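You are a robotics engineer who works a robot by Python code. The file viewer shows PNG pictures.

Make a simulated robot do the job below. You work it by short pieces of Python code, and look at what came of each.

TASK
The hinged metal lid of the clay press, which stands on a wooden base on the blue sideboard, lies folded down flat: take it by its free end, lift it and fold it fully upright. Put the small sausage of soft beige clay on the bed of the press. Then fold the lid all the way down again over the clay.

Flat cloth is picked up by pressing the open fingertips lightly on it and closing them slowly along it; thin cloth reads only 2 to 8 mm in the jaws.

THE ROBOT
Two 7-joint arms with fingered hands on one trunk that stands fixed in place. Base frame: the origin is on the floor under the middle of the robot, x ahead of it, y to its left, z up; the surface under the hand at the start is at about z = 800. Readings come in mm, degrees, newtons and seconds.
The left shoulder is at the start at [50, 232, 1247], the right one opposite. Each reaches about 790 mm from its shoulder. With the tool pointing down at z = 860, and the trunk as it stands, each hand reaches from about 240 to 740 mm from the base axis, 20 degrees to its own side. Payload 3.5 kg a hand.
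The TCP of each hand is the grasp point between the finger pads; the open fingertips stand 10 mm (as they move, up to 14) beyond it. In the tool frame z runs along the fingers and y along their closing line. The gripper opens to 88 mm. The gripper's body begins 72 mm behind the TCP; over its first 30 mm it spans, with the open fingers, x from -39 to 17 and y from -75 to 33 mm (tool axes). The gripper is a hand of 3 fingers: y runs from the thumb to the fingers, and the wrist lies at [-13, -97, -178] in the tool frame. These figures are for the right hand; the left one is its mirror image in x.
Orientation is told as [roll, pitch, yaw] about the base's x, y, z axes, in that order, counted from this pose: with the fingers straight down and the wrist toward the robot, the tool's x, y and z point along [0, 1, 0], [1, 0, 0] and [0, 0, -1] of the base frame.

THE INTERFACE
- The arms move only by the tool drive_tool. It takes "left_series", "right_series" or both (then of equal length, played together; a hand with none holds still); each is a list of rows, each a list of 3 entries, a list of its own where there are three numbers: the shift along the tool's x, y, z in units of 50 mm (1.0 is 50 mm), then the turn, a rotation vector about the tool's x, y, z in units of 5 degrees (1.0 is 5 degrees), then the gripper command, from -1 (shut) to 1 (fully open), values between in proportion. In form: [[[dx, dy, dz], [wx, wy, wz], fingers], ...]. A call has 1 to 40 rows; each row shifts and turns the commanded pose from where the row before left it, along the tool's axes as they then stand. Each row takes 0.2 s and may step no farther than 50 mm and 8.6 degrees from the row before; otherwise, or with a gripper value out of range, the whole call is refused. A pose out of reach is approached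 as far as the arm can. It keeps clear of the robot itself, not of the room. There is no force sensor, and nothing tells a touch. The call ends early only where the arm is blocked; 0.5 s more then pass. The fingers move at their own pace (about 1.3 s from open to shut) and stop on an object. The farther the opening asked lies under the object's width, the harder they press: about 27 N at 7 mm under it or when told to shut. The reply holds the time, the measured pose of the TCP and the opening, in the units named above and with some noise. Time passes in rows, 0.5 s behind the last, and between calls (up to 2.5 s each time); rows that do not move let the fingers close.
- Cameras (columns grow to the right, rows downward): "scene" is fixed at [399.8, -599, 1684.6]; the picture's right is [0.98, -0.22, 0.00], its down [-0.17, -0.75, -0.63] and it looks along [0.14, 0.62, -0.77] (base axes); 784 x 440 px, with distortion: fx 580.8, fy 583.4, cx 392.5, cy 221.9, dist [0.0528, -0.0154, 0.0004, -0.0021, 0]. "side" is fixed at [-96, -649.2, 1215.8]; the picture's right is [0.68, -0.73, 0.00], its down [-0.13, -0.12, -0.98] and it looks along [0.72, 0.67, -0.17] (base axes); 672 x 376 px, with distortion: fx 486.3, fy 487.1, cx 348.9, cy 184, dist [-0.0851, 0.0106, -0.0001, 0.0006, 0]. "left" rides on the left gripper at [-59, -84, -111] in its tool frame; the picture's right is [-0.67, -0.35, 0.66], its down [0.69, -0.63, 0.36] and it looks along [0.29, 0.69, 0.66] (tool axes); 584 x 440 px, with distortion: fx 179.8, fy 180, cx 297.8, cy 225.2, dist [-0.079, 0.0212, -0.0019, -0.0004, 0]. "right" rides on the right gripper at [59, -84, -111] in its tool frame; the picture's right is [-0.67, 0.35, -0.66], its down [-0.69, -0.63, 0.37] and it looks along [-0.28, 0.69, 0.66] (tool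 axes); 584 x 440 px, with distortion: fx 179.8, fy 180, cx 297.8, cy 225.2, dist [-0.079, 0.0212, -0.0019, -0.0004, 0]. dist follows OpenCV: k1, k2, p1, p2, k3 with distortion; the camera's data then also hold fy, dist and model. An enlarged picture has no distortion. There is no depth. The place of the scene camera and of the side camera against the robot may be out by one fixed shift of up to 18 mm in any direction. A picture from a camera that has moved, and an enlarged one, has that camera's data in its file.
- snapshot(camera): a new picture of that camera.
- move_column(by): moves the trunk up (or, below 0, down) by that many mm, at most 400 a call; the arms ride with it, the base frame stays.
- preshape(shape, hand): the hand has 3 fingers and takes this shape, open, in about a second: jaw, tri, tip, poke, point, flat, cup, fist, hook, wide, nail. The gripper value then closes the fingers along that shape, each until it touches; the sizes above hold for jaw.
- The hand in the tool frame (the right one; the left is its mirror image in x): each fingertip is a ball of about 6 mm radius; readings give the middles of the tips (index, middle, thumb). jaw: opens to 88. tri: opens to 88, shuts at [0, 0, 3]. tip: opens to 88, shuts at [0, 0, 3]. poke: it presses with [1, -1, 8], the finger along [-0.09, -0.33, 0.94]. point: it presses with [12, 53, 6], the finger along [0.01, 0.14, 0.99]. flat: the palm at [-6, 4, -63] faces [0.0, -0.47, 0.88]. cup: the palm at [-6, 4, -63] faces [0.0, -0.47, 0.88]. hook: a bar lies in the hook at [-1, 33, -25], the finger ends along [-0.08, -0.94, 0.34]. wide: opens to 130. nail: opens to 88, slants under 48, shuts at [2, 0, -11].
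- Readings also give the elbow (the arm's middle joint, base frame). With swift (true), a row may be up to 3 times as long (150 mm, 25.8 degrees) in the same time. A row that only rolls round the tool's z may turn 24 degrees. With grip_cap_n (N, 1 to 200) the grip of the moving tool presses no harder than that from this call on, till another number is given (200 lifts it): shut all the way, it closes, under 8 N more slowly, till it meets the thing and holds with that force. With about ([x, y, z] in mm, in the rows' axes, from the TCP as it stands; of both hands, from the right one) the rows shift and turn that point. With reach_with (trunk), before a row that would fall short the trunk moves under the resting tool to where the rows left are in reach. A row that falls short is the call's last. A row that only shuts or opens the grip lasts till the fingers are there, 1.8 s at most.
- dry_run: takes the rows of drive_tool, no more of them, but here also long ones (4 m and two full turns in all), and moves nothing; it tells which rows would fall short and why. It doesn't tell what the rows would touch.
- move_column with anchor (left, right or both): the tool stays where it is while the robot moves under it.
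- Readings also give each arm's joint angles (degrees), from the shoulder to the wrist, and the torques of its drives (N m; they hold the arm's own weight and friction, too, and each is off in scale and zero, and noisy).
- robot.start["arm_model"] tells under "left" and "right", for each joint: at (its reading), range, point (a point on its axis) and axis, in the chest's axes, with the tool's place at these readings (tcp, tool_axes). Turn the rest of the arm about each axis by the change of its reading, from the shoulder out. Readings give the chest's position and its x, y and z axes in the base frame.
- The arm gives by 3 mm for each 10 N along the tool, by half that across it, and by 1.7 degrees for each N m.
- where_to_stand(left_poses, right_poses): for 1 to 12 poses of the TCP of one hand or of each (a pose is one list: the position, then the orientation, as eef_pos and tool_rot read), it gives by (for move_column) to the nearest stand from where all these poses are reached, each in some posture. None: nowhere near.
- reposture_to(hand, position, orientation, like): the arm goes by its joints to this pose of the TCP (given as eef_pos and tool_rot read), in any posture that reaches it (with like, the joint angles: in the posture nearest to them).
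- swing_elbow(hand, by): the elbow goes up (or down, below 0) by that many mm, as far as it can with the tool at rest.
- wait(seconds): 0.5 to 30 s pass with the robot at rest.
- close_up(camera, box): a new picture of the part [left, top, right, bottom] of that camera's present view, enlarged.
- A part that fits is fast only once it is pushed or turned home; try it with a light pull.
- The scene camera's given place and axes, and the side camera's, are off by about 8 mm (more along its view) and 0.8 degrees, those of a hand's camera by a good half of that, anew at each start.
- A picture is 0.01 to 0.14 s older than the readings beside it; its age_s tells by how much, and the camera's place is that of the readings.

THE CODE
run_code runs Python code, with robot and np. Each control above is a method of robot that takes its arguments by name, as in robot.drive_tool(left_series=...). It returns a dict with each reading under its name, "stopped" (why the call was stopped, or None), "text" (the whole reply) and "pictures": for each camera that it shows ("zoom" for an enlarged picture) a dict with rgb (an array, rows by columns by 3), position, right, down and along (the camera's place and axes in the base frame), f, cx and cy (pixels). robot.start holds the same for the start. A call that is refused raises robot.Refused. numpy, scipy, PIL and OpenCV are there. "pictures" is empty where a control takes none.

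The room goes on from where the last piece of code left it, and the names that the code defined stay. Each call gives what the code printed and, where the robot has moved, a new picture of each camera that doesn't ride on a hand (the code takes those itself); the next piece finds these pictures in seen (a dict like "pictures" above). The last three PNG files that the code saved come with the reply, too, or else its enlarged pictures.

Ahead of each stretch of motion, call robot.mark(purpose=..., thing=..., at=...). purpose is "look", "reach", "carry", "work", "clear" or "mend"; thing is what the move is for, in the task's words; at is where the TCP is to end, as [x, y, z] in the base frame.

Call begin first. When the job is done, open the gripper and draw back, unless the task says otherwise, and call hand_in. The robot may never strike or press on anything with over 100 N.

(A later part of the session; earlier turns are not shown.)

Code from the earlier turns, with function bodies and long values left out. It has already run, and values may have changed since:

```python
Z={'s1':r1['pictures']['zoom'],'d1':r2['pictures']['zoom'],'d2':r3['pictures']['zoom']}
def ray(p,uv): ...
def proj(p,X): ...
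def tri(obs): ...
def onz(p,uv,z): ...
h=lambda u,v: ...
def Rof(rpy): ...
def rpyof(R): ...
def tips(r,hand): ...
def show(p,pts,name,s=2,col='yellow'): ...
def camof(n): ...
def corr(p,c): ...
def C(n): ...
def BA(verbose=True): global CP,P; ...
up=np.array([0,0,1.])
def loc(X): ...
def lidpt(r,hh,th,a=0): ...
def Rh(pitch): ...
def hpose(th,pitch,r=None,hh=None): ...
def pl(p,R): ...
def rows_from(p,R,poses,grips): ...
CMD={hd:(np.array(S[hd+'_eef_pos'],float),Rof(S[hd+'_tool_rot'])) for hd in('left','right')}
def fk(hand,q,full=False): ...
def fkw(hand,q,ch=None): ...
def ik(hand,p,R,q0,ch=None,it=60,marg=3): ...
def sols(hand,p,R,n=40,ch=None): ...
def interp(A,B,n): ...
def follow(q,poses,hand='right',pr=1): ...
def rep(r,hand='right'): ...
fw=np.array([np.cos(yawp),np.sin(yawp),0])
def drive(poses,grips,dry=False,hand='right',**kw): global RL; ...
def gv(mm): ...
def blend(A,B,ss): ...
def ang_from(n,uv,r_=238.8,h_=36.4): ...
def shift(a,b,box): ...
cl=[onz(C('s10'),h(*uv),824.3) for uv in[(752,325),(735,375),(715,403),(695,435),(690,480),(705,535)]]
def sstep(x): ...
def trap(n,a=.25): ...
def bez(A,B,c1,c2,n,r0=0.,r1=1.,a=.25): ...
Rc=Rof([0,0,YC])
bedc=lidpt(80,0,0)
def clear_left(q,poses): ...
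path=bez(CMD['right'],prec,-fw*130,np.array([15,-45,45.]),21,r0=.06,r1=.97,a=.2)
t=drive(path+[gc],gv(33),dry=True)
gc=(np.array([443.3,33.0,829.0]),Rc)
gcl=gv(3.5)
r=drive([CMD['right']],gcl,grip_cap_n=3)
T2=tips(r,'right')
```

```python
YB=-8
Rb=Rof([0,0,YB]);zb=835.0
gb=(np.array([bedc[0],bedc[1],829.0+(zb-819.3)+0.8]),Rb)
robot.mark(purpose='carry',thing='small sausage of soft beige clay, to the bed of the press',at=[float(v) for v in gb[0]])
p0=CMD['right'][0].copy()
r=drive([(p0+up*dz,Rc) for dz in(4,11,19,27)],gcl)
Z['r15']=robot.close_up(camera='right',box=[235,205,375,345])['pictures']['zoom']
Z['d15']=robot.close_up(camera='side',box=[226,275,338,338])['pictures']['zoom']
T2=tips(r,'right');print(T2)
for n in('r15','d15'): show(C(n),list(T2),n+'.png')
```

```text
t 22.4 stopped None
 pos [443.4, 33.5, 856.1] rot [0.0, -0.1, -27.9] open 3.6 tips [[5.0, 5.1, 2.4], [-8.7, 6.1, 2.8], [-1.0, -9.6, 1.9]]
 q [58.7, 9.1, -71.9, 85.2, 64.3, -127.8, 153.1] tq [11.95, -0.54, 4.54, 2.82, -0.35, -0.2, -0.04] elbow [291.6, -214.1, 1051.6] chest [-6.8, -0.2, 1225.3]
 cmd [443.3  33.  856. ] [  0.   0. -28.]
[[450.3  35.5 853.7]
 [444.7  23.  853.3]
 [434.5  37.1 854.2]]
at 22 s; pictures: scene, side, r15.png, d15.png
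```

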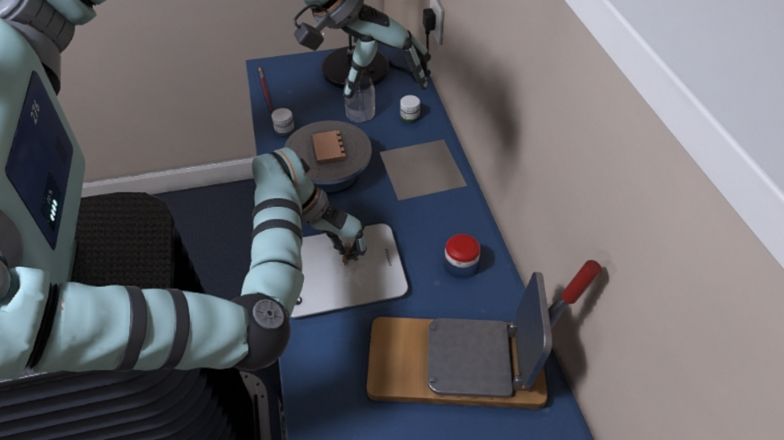

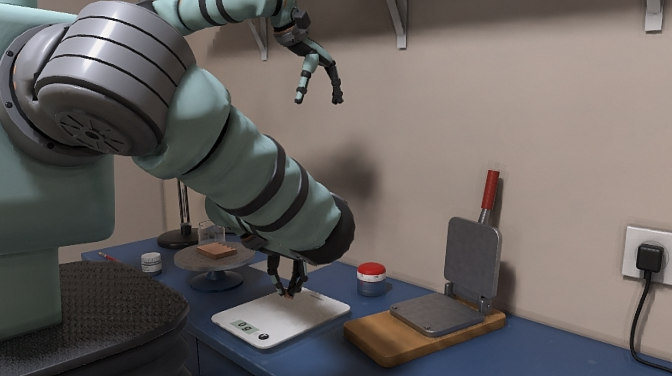

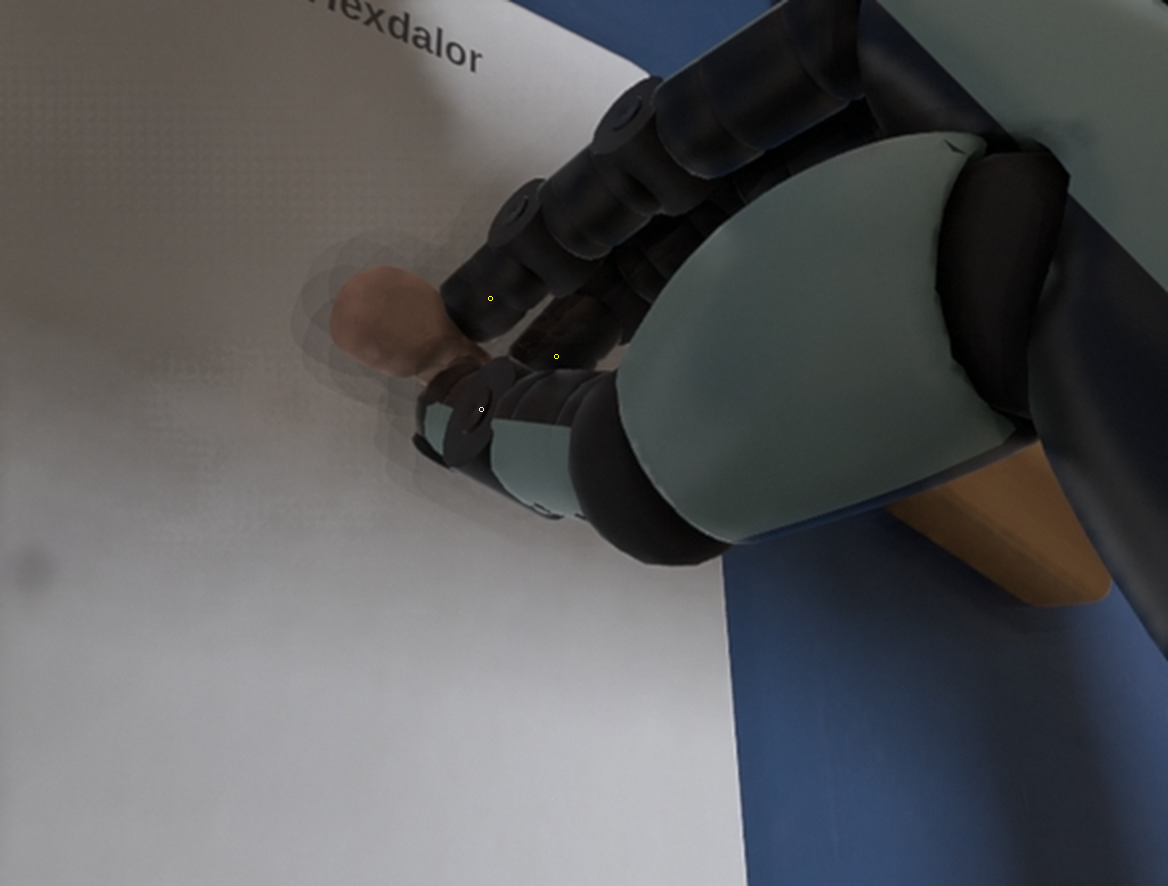

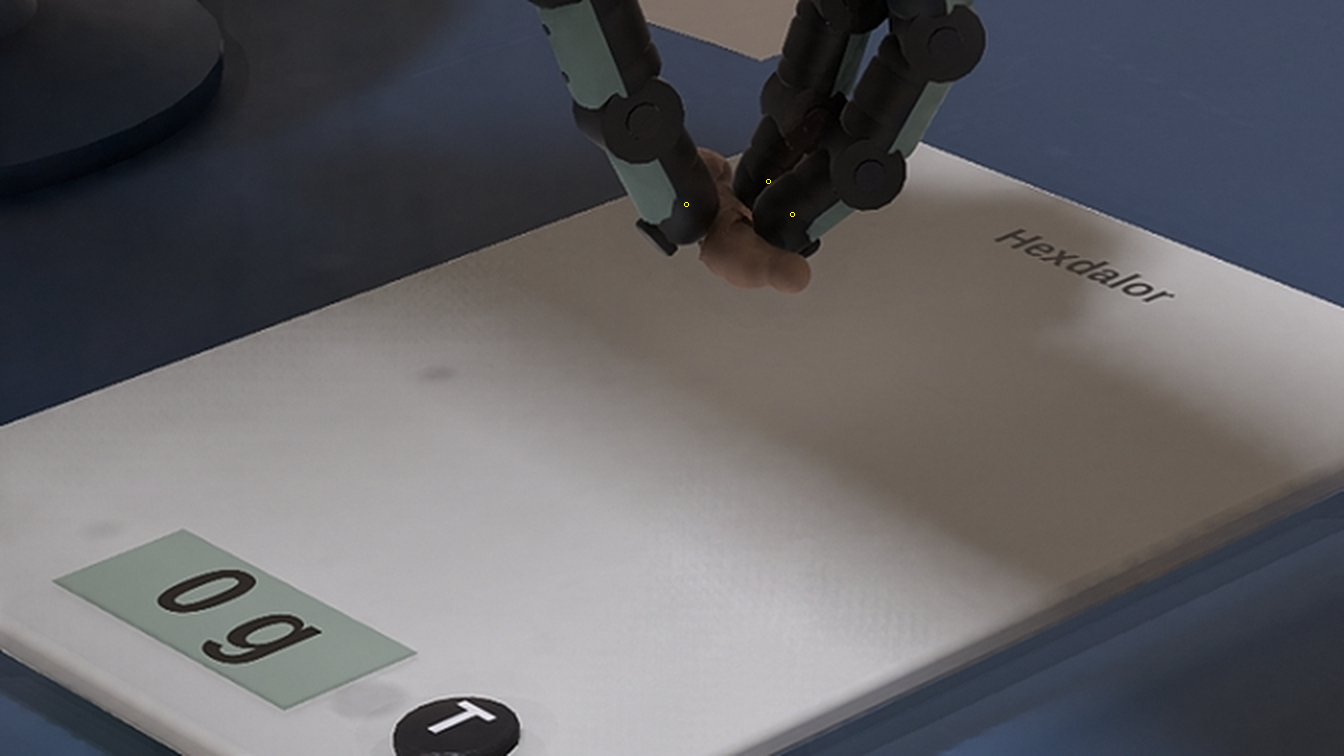

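```python
Rb=Rof([0,0,10]);gb=(np.array([bedc[0],bedc[1],846.5]),Rb)
above=(gb[0]+up*9,Rb)
path=bez(CMD['right'],above,np.array([5,-8,45.]),np.array([-8,12,45.]),14,r0=0.02,r1=.95,a=.28)+blend(above,gb,[.6,1])
print(np.array([p for p,R in path]))
t=drive(path,gcl,dry=True)
if 'short' not in t:
    r=drive(path,gcl)
    Z['r16']=robot.close_up(camera='right',box=[205,175,405,375])['pictures']['zoom']
    Z['d16']=robot.close_up(camera='side',box=[385,275,505,342])['pictures']['zoom']
    T2=tips(r,'right');print(T2)
    for n in('r16','d16'): show(C(n),list(T2)+[lidpt(80,-11.3,0)],n+'.png')
```

```text
[[ 444.    31.9  859.5]
 [ 448.2   25.6  867.6]
 [ 457.4   11.7  875.7]
 [ 471.4   -9.3  882.4]
 [ 487.5  -33.4  886.7]
 [ 503.7  -57.7  888.9]
 [ 519.9  -82.   889.5]
 [ 536.2 -106.3  888.6]
 [ 552.4 -130.5  886.1]
 [ 568.4 -154.6  881.6]
 [ 582.4 -175.5  874.8]
 [ 591.7 -189.4  866.7]
 [ 596.1 -196.   858.9]
 [ 597.  -197.3  855.5]
 [ 597.  -197.3  850.1]
 [ 597.  -197.3  846.5]]
16 rows 29.3 4.1 every row is in reach
right fingertips at the last pose, as now bent (base frame): [[601.0, -191.0, 843.0], [605.0, -205.0, 843.0], [588.0, -200.0, 844.0]]
t 26.4 stopped None
 pos [596.6, -198.2, 845.8] rot [-0.2, 0.1, 9.9] open 0.0 tips [[5.0, 5.1, 2.4], [-9.2, 5.2, 4.6], [0.2, -11.0, 3.0]]
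 q [59.0, 45.2, -70.4, 76.2, 58.1, -51.3, 62.1] tq [12.93, 5.55, 4.95, 1.76, -0.01, 0.06, 0.05] elbow [286.0, -390.3, 1120.2] chest [-6.7, -0.3, 1226.1]
 cmd [ 597.  -197.3  846.5] [ 0.  0. 10.]
[[ 600.8 -192.4  843.4]
 [ 603.3 -206.4  841.2]
 [ 585.7 -199.9  842.8]]
at 26 s; pictures: scene, side, r16.png, d16.png
```

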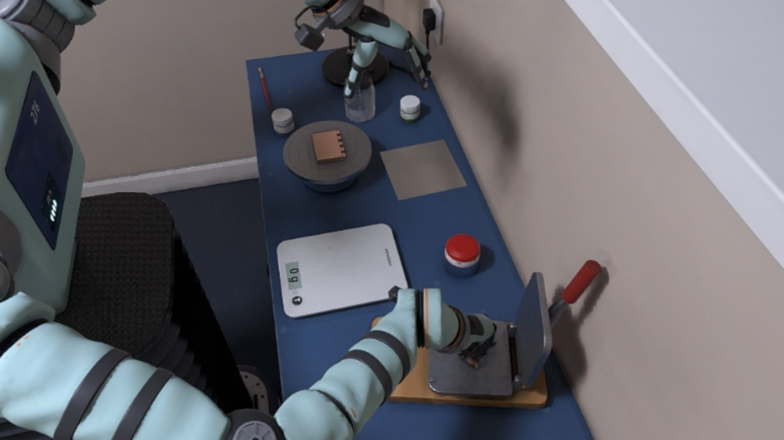

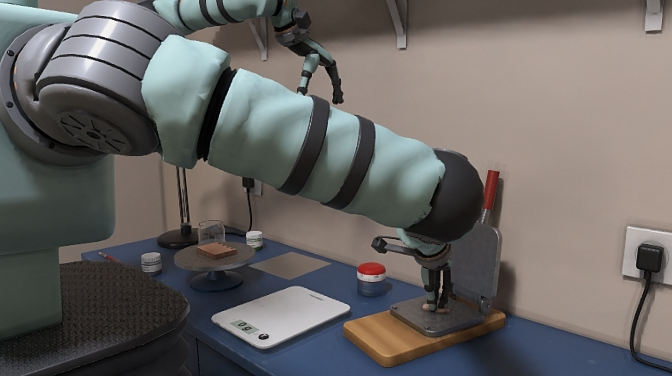

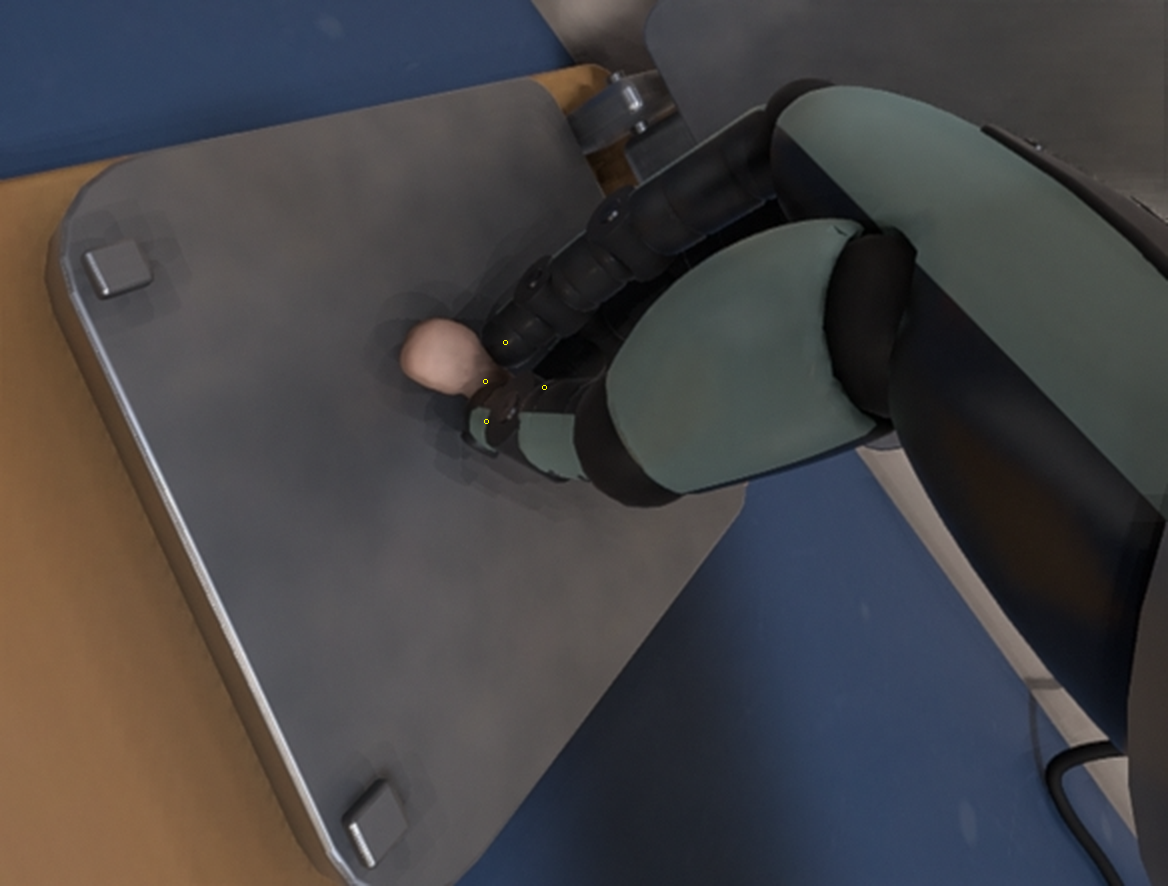

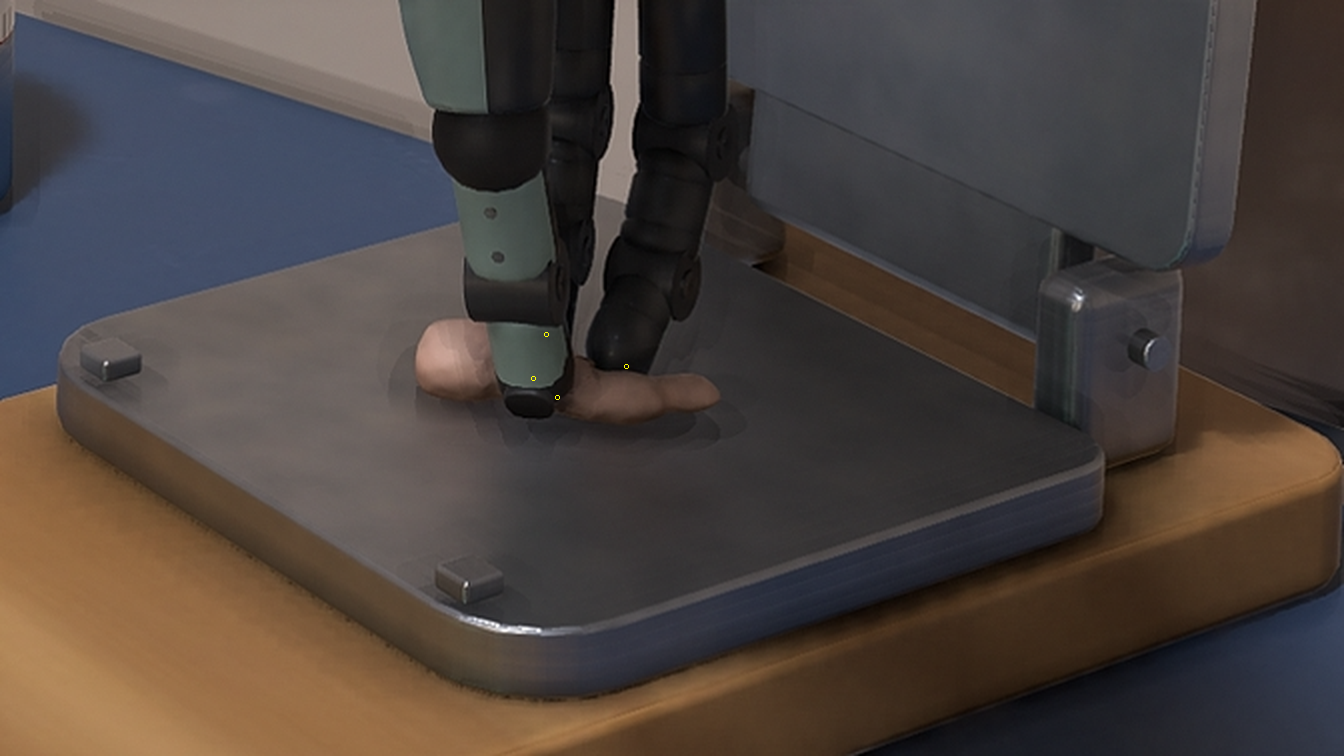

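```python
p0=CMD['right'][0].copy()
robot.mark(purpose='clear',thing='small sausage of soft beige clay on the bed',at=[float(v) for v in p0+up*30])
r=drive([(p0,Rb)]+[(p0+up*dz,Rb) for dz in(5,16,30)],gv(35),grip_cap_n=20)
Z['r17']=robot.close_up(camera='right',box=[190,175,390,375])['pictures']['zoom']
Z['d17']=robot.close_up(camera='side',box=[385,275,505,342])['pictures']['zoom']
Z['s17']=robot.close_up(camera='scene',box=[420,230,680,420])['pictures']['zoom']
for n in('r17','d17','s17'): show(C(n),[lidpt(80,-11.3,0),lidpt(238.8,36.4,94.3)],n+'.png')
```

```text
t 28.7 stopped None
 pos [598.8, -199.1, 876.2] rot [-0.2, 0.1, 9.9] open 31.4 tips [[4.3, 24.1, 2.9], [-9.1, 22.4, 4.3], [0.1, -23.2, 2.8]]
 q [60.9, 47.7, -69.4, 79.9, 61.5, -54.9, 62.7] tq [14.84, 5.7, 5.67, 1.29, -0.09, 0.23, 0.0] elbow [284.8, -394.9, 1135.3] chest [-6.7, -0.3, 1226.0]
 cmd [ 597.  -197.3  876.5] [ 0.  0. 10.]
at 29 s; pictures: scene, side, r17.png, d17.png, s17.png
```

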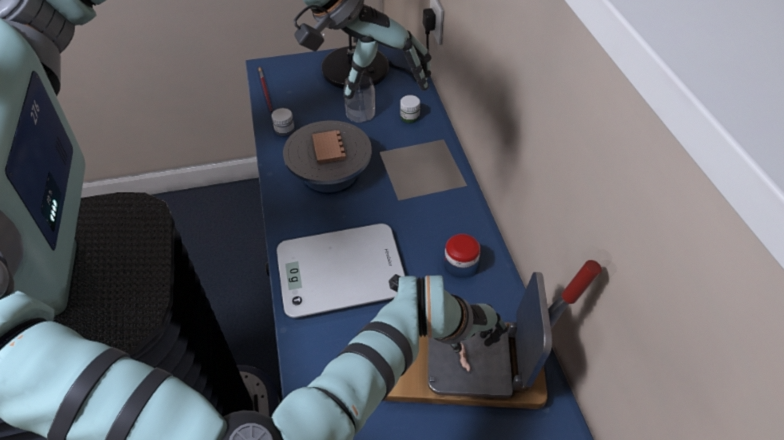

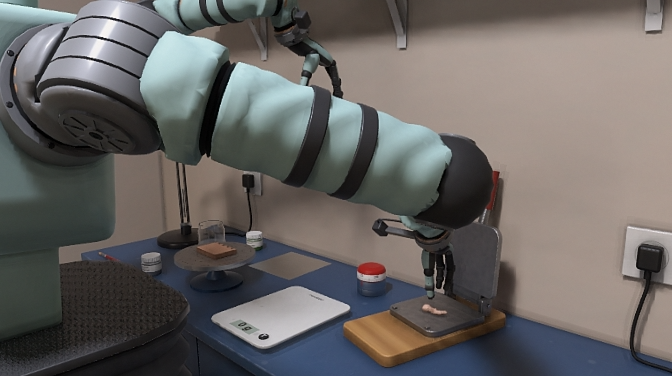

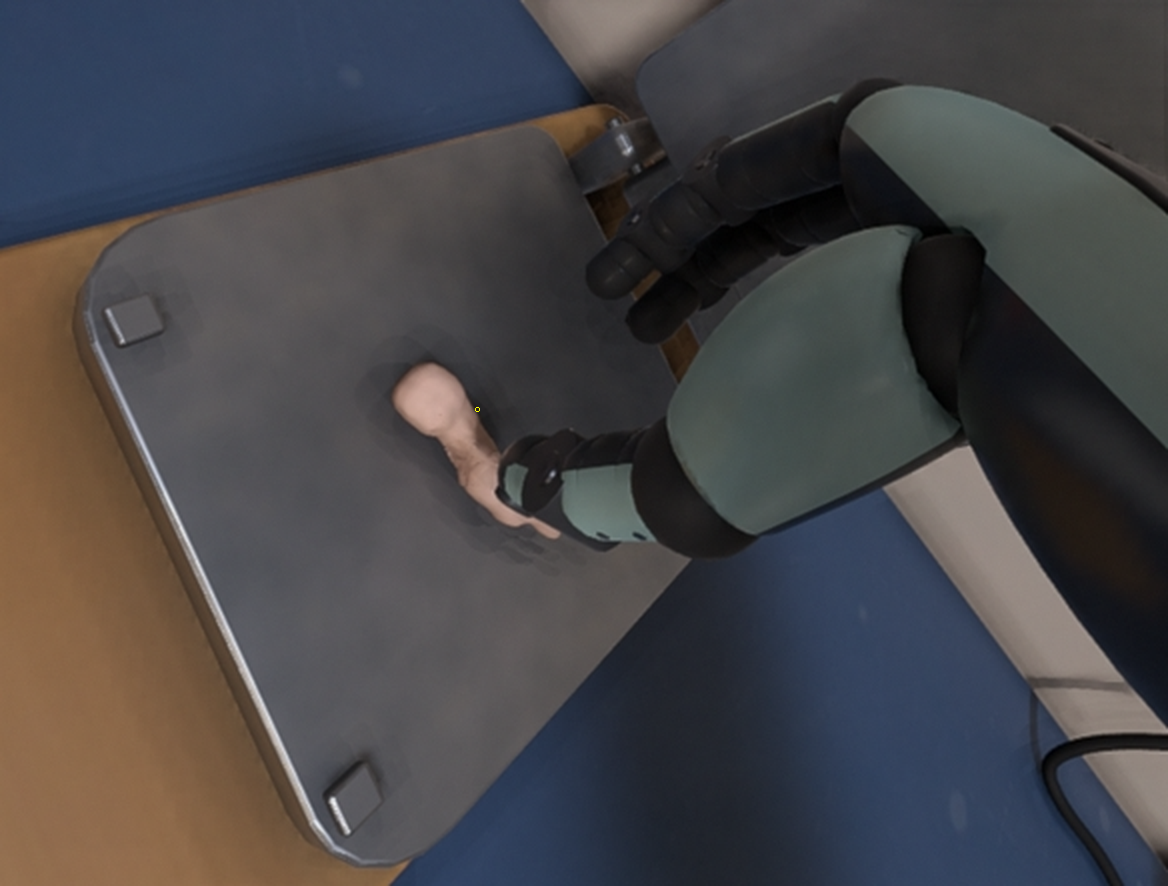

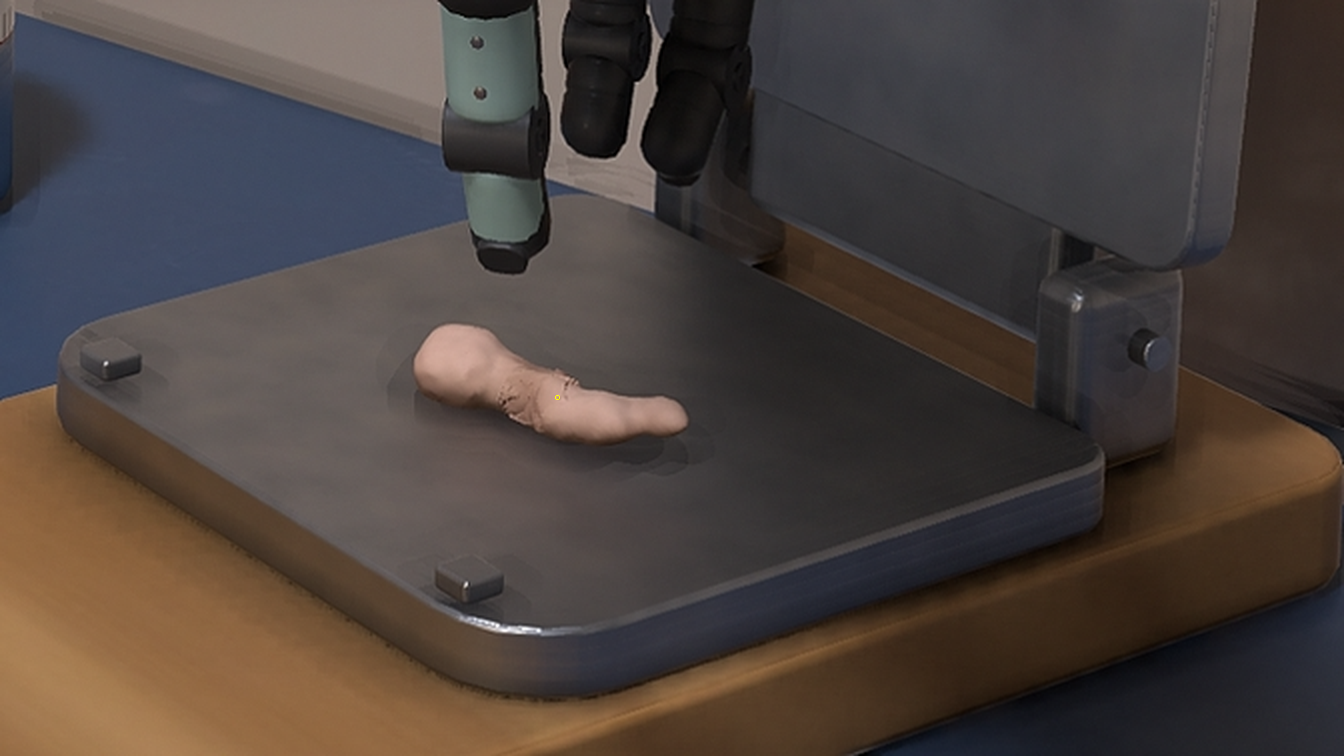

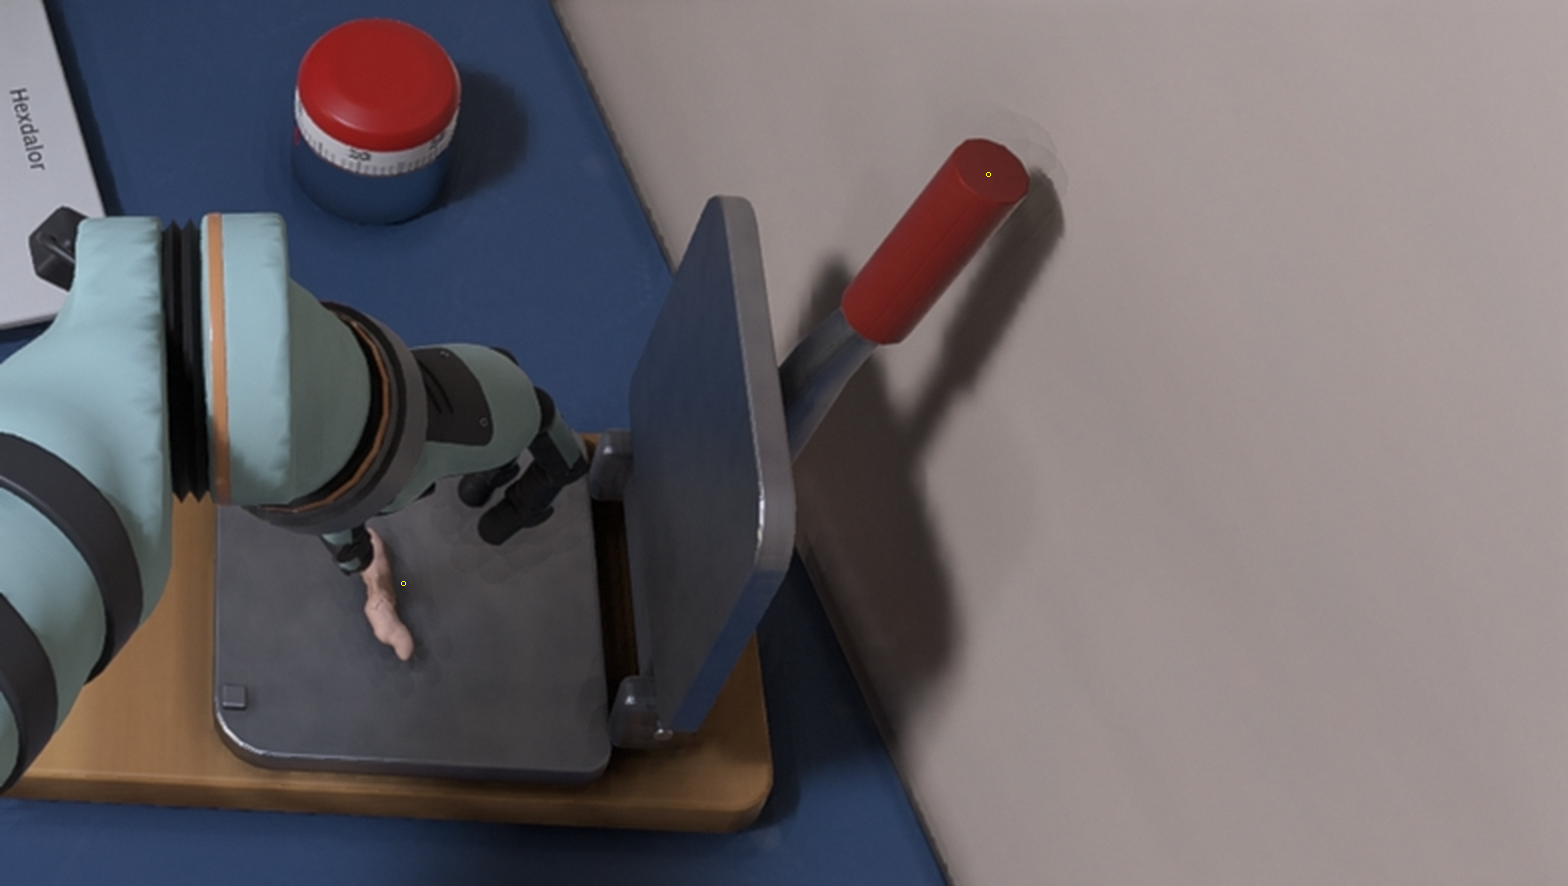

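```python
th0,_=ang_from('s17',h(993,171));print(th0)
gu=hpose(th0+0.3,45)
path=bez(CMD['right'],gu,up*130,-fw*120,16,r0=0.0,r1=.80,a=.25)
hp_=np.array([[x,y,z] for x in(-24,20) for y,z in((30,9),(-30,9),(48,-30),(35,-70),(-45,-60))]+[[59,-84,-111]])
for p,R in path:
    W=hp_@R.T+p;L=np.array([loc(w) for w in W]);m=L[:,2]<165
    print(p,rpyof(R),loc(p),'front of plate',L[m,0].min().round() if m.any() else None)
t=drive(path+[hpose(th,45) for th in(90,80,70,60,50,40,30,20,10,0,-2)],gv(35),dry=True)
```

```text
94.5
[ 597.  -197.3  879.3] [-0.5 -0.3 10.8] [80.  -0.  32.9] front of plate 27.0
[ 597.  -197.3  887.6] [-2.1 -1.2 13.2] [80.  -0.  41.3] front of plate 28.0
[ 597.2 -197.4  901.6] [-4.9 -2.6 17.2] [79.9  0.  55.2] front of plate 29.0
[ 597.6 -197.5  921.1] [-8.9 -4.2 23. ] [79.4 -0.  74.7] front of plate 32.0
[ 598.6 -197.8  943.4] [-13.6  -5.6  29.7] [78.3 -0.  97. ] front of plate 36.0
[ 600.7 -198.4  965.5] [-18.5  -6.3  36.5] [ 76.1  -0.  119.2] front of plate 38.0
[ 604.6 -199.5  987.5] [-23.5  -6.5  43.4] [ 72.1  -0.  141.1] front of plate 35.0
[ 611.3 -201.4 1008.6] [-28.4  -6.1  50.2] [ 65.2  -0.  162.3] front of plate 54.0
[ 622.2 -204.5 1027.7] [-33.3  -5.1  57. ] [ 53.8  -0.  181.4] front of plate 73.0
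[ 638.  -209.  1042.7] [-38.   -3.6  63.7] [ 37.4   0.  196.3] front of plate None
[ 657.2 -214.6 1052.4] [-42.4  -1.5  70.2] [ 17.4  -0.  206.1] front of plate None
[ 678.  -220.5 1057.9] [-45.   0.  74.] [ -4.2  -0.  211.5] front of plate None
[ 696.6 -225.8 1060.3] [-45.   0.  74.] [-23.6  -0.  213.9] front of plate None
[ 709.9 -229.6 1061. ] [-45.   0.  74.] [-37.5  -0.  214.7] front of plate None
[ 718.  -231.9 1061.2] [-45.   0.  74.] [-45.8  -0.  214.8] front of plate None
[ 720.7 -232.7 1061.2] [-45.   0.  74.] [-48.6  -0.  214.9] front of plate None
27 rows 38.3 8.0 every row is in reach
right fingertips at the last pose, as now bent (base frame): [[467.0, -135.0, 868.0], [477.0, -139.0, 877.0], [458.0, -181.0, 872.0]]
at 29 s; pictures: scene, side
```

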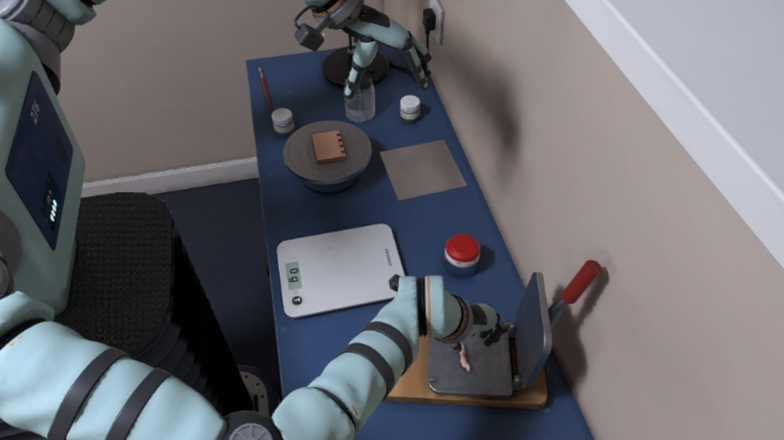

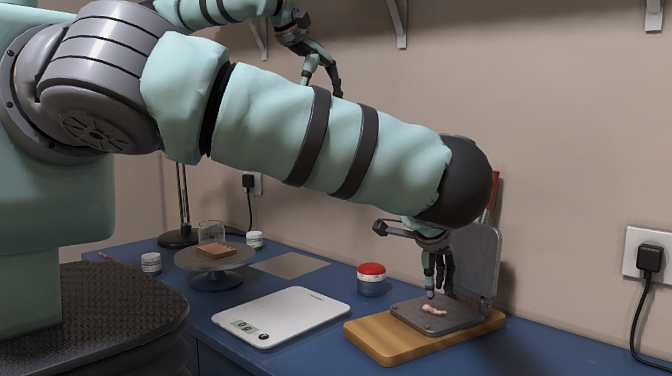

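```python
robot.mark(purpose='reach',thing='free end (red handle) of the upright lid',at=[float(v) for v in gu[0]])
r=drive(path+[gu,gu],[gv(35)]*4+[gv(42)]*11+[gv(36),gv(33),-1],grip_cap_n=24)
Z['r18']=robot.close_up(camera='right',box=[170,150,410,360])['pictures']['zoom']
Z['s18']=robot.close_up(camera='scene',box=[420,230,680,420])['pictures']['zoom']
for n in('r18','s18'): show(C(n),[lidpt(238.8,36.4,94.5)]+list(tips(r,'right')),n+'.png')
print(np.array([loc(w) for w in tips(r,'right')]),loc(lidpt(217,33.4,94.5)))
```

```text
t 34.3 stopped None
 pos [721.8, -231.1, 1061.7] rot [-44.8, -0.3, 74.0] open 14.6 tips [[5.2, 11.4, 2.9], [-10.4, 12.0, 3.3], [0.0, -15.8, 2.0]]
 q [79.7, 52.2, -73.6, 62.3, 108.4, -33.5, -60.4] tq [17.38, 6.32, 6.16, -0.27, 0.26, 0.58, -0.12] elbow [309.8, -391.0, 1227.6] chest [-5.7, -1.2, 1224.0]
 cmd [ 720.7 -232.7 1061.2] [-45.   0.  74.]
[[-47.6  13.3 209.7]
 [-59.   13.8 220.4]
 [-50.7 -13.9 213.9]] [-50.3  -0.  213.7]
at 34 s; pictures: scene, side, r18.png, s18.png
```

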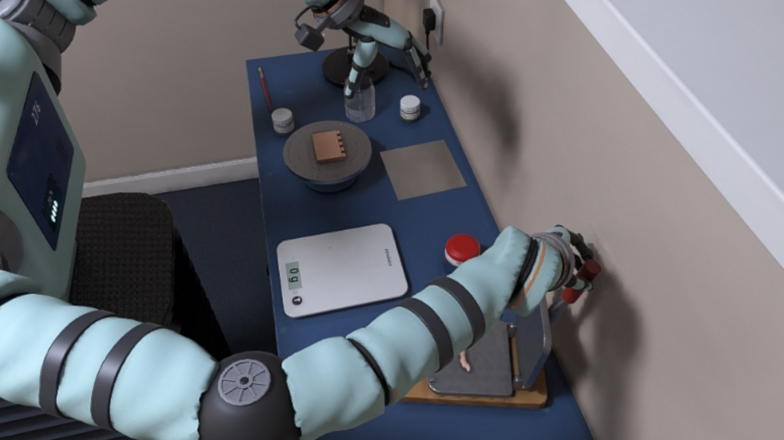

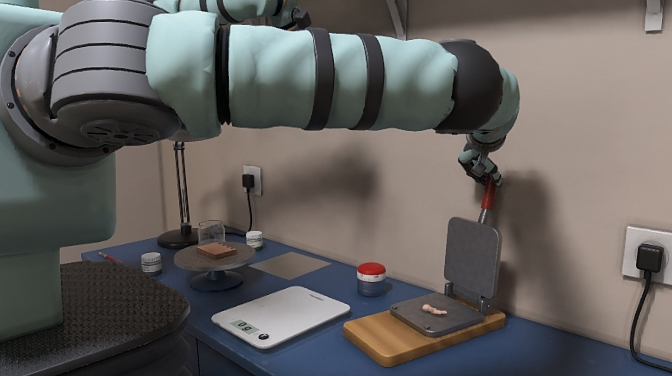

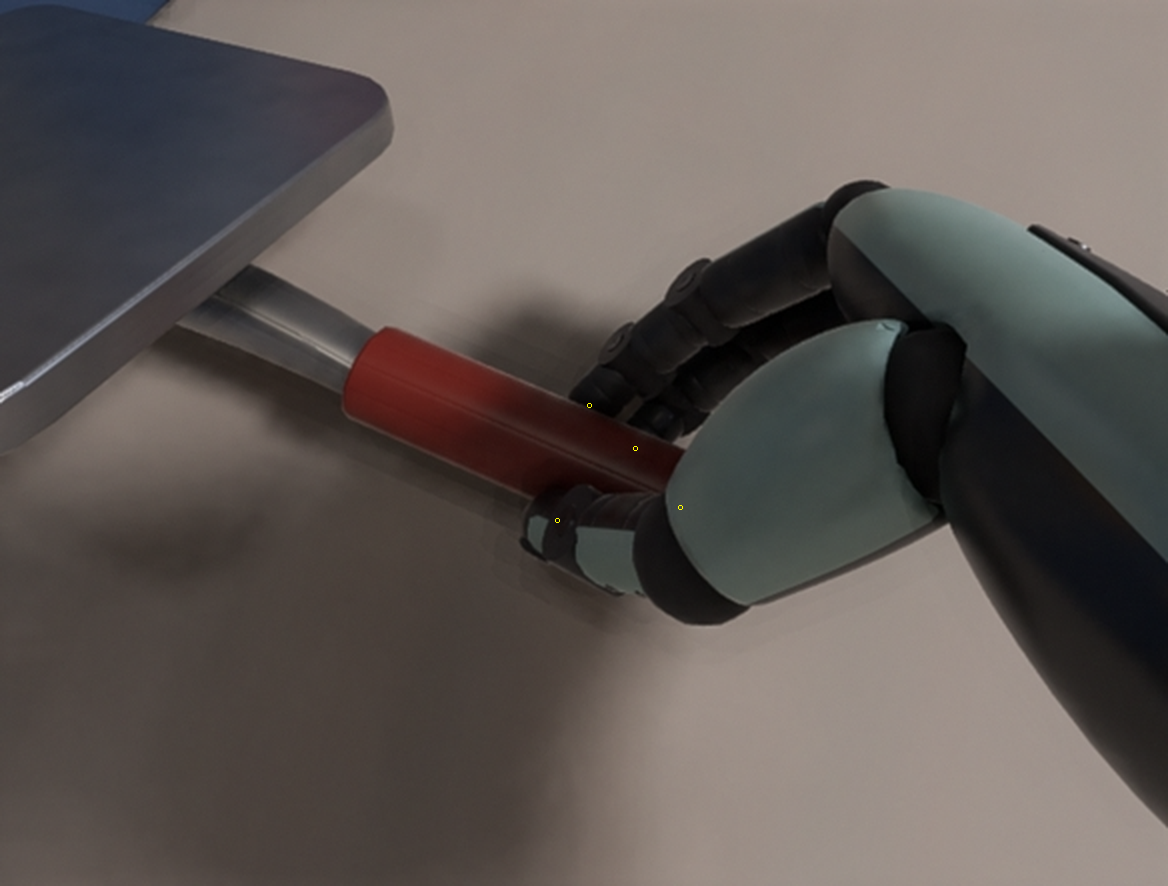

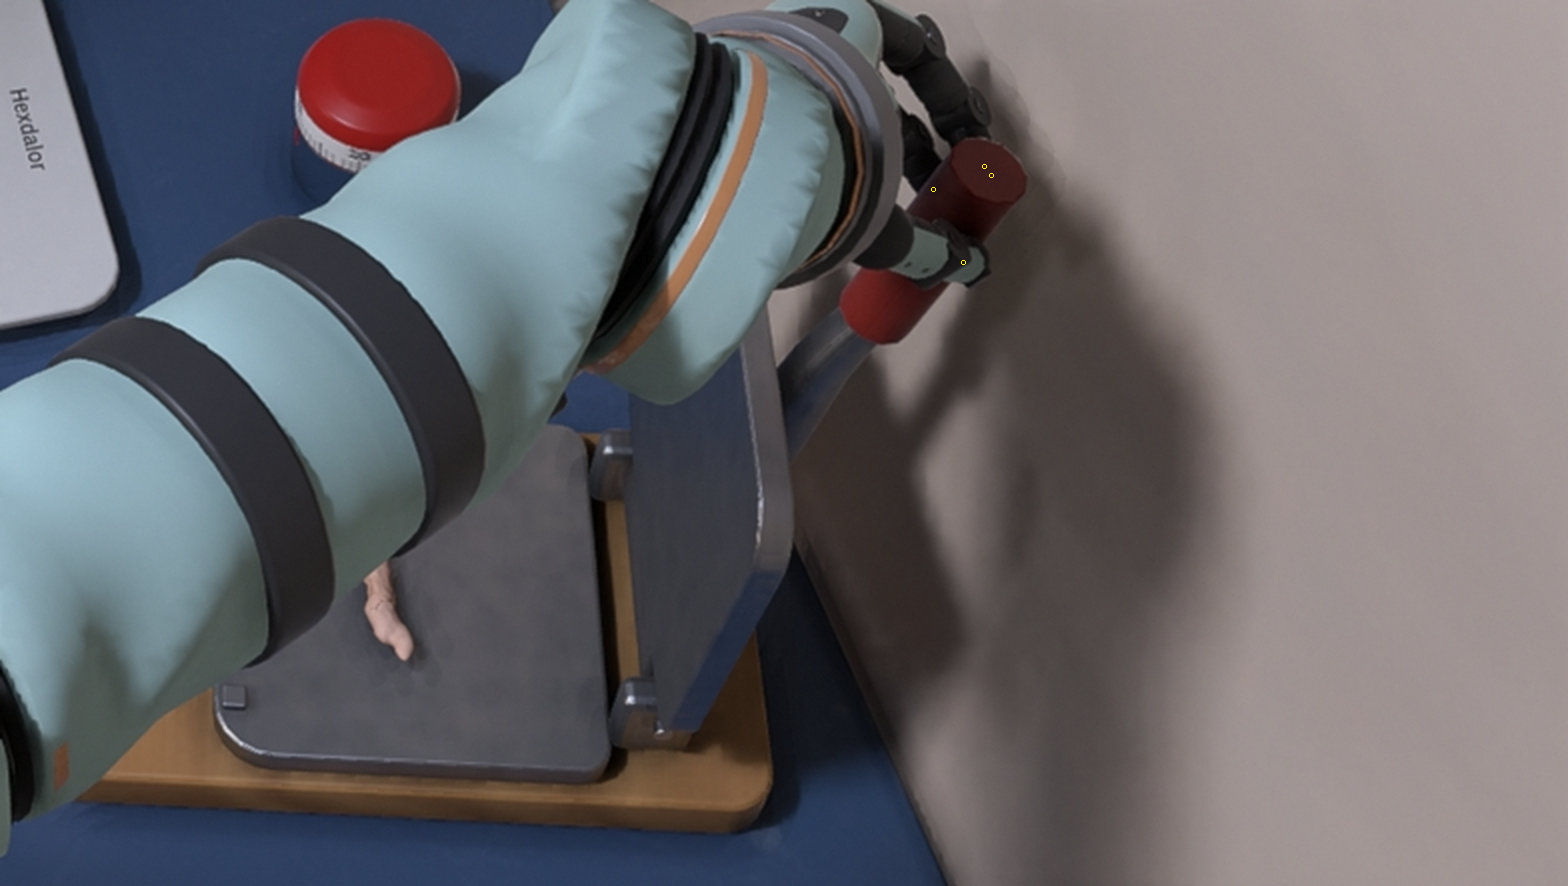

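```python
ths=[93.3,90,85,79,72.5,66,59.5,53,46.5,40,33.5,27,21,16,12,9,6.8,5,3.5,2.2,1.1,0.3,-0.3]
robot.mark(purpose='work',thing='lid of the clay press: fold it all the way down over the clay',at=[float(v) for v in hpose(0,45)[0]])
r=drive([hpose(th,45) for th in ths],-1)
Z['r19']=robot.close_up(camera='right',box=[200,170,380,330])['pictures']['zoom']
Z['s19']=robot.close_up(camera='scene',box=[350,290,570,425])['pictures']['zoom']
Z['d19']=robot.close_up(camera='side',box=[330,255,520,375])['pictures']['zoom']
for n in('r19','s19','d19'): show(C(n),[P['hend'],P['hbeg']],n+'.png')
print(np.array([loc(w) for w in tips(r,'right')]))
```

```text
t 39.4 stopped None
 pos [461.5, -153.9, 887.9] rot [-45.7, -0.1, 74.0] open 0.2 tips [[4.9, 8.9, 3.9], [-8.9, 4.5, 3.0], [-9.4, -3.7, 0.0]]
 q [43.1, 59.9, -71.3, 119.6, 13.7, -47.5, 25.0] tq [-0.86, 7.15, -3.8, -2.82, 2.3, -0.29, 0.41] elbow [207.0, -466.4, 1111.4] chest [-10.0, 1.2, 1224.6]
 cmd [ 462.4 -158.8  880. ] [-45.   0.  74.]
[[222.9  13.4  35.3]
 [213.9   8.9  45.8]
 [215.7   0.7  48.3]]
at 39 s; pictures: scene, side, r19.png, s19.png, d19.png
```

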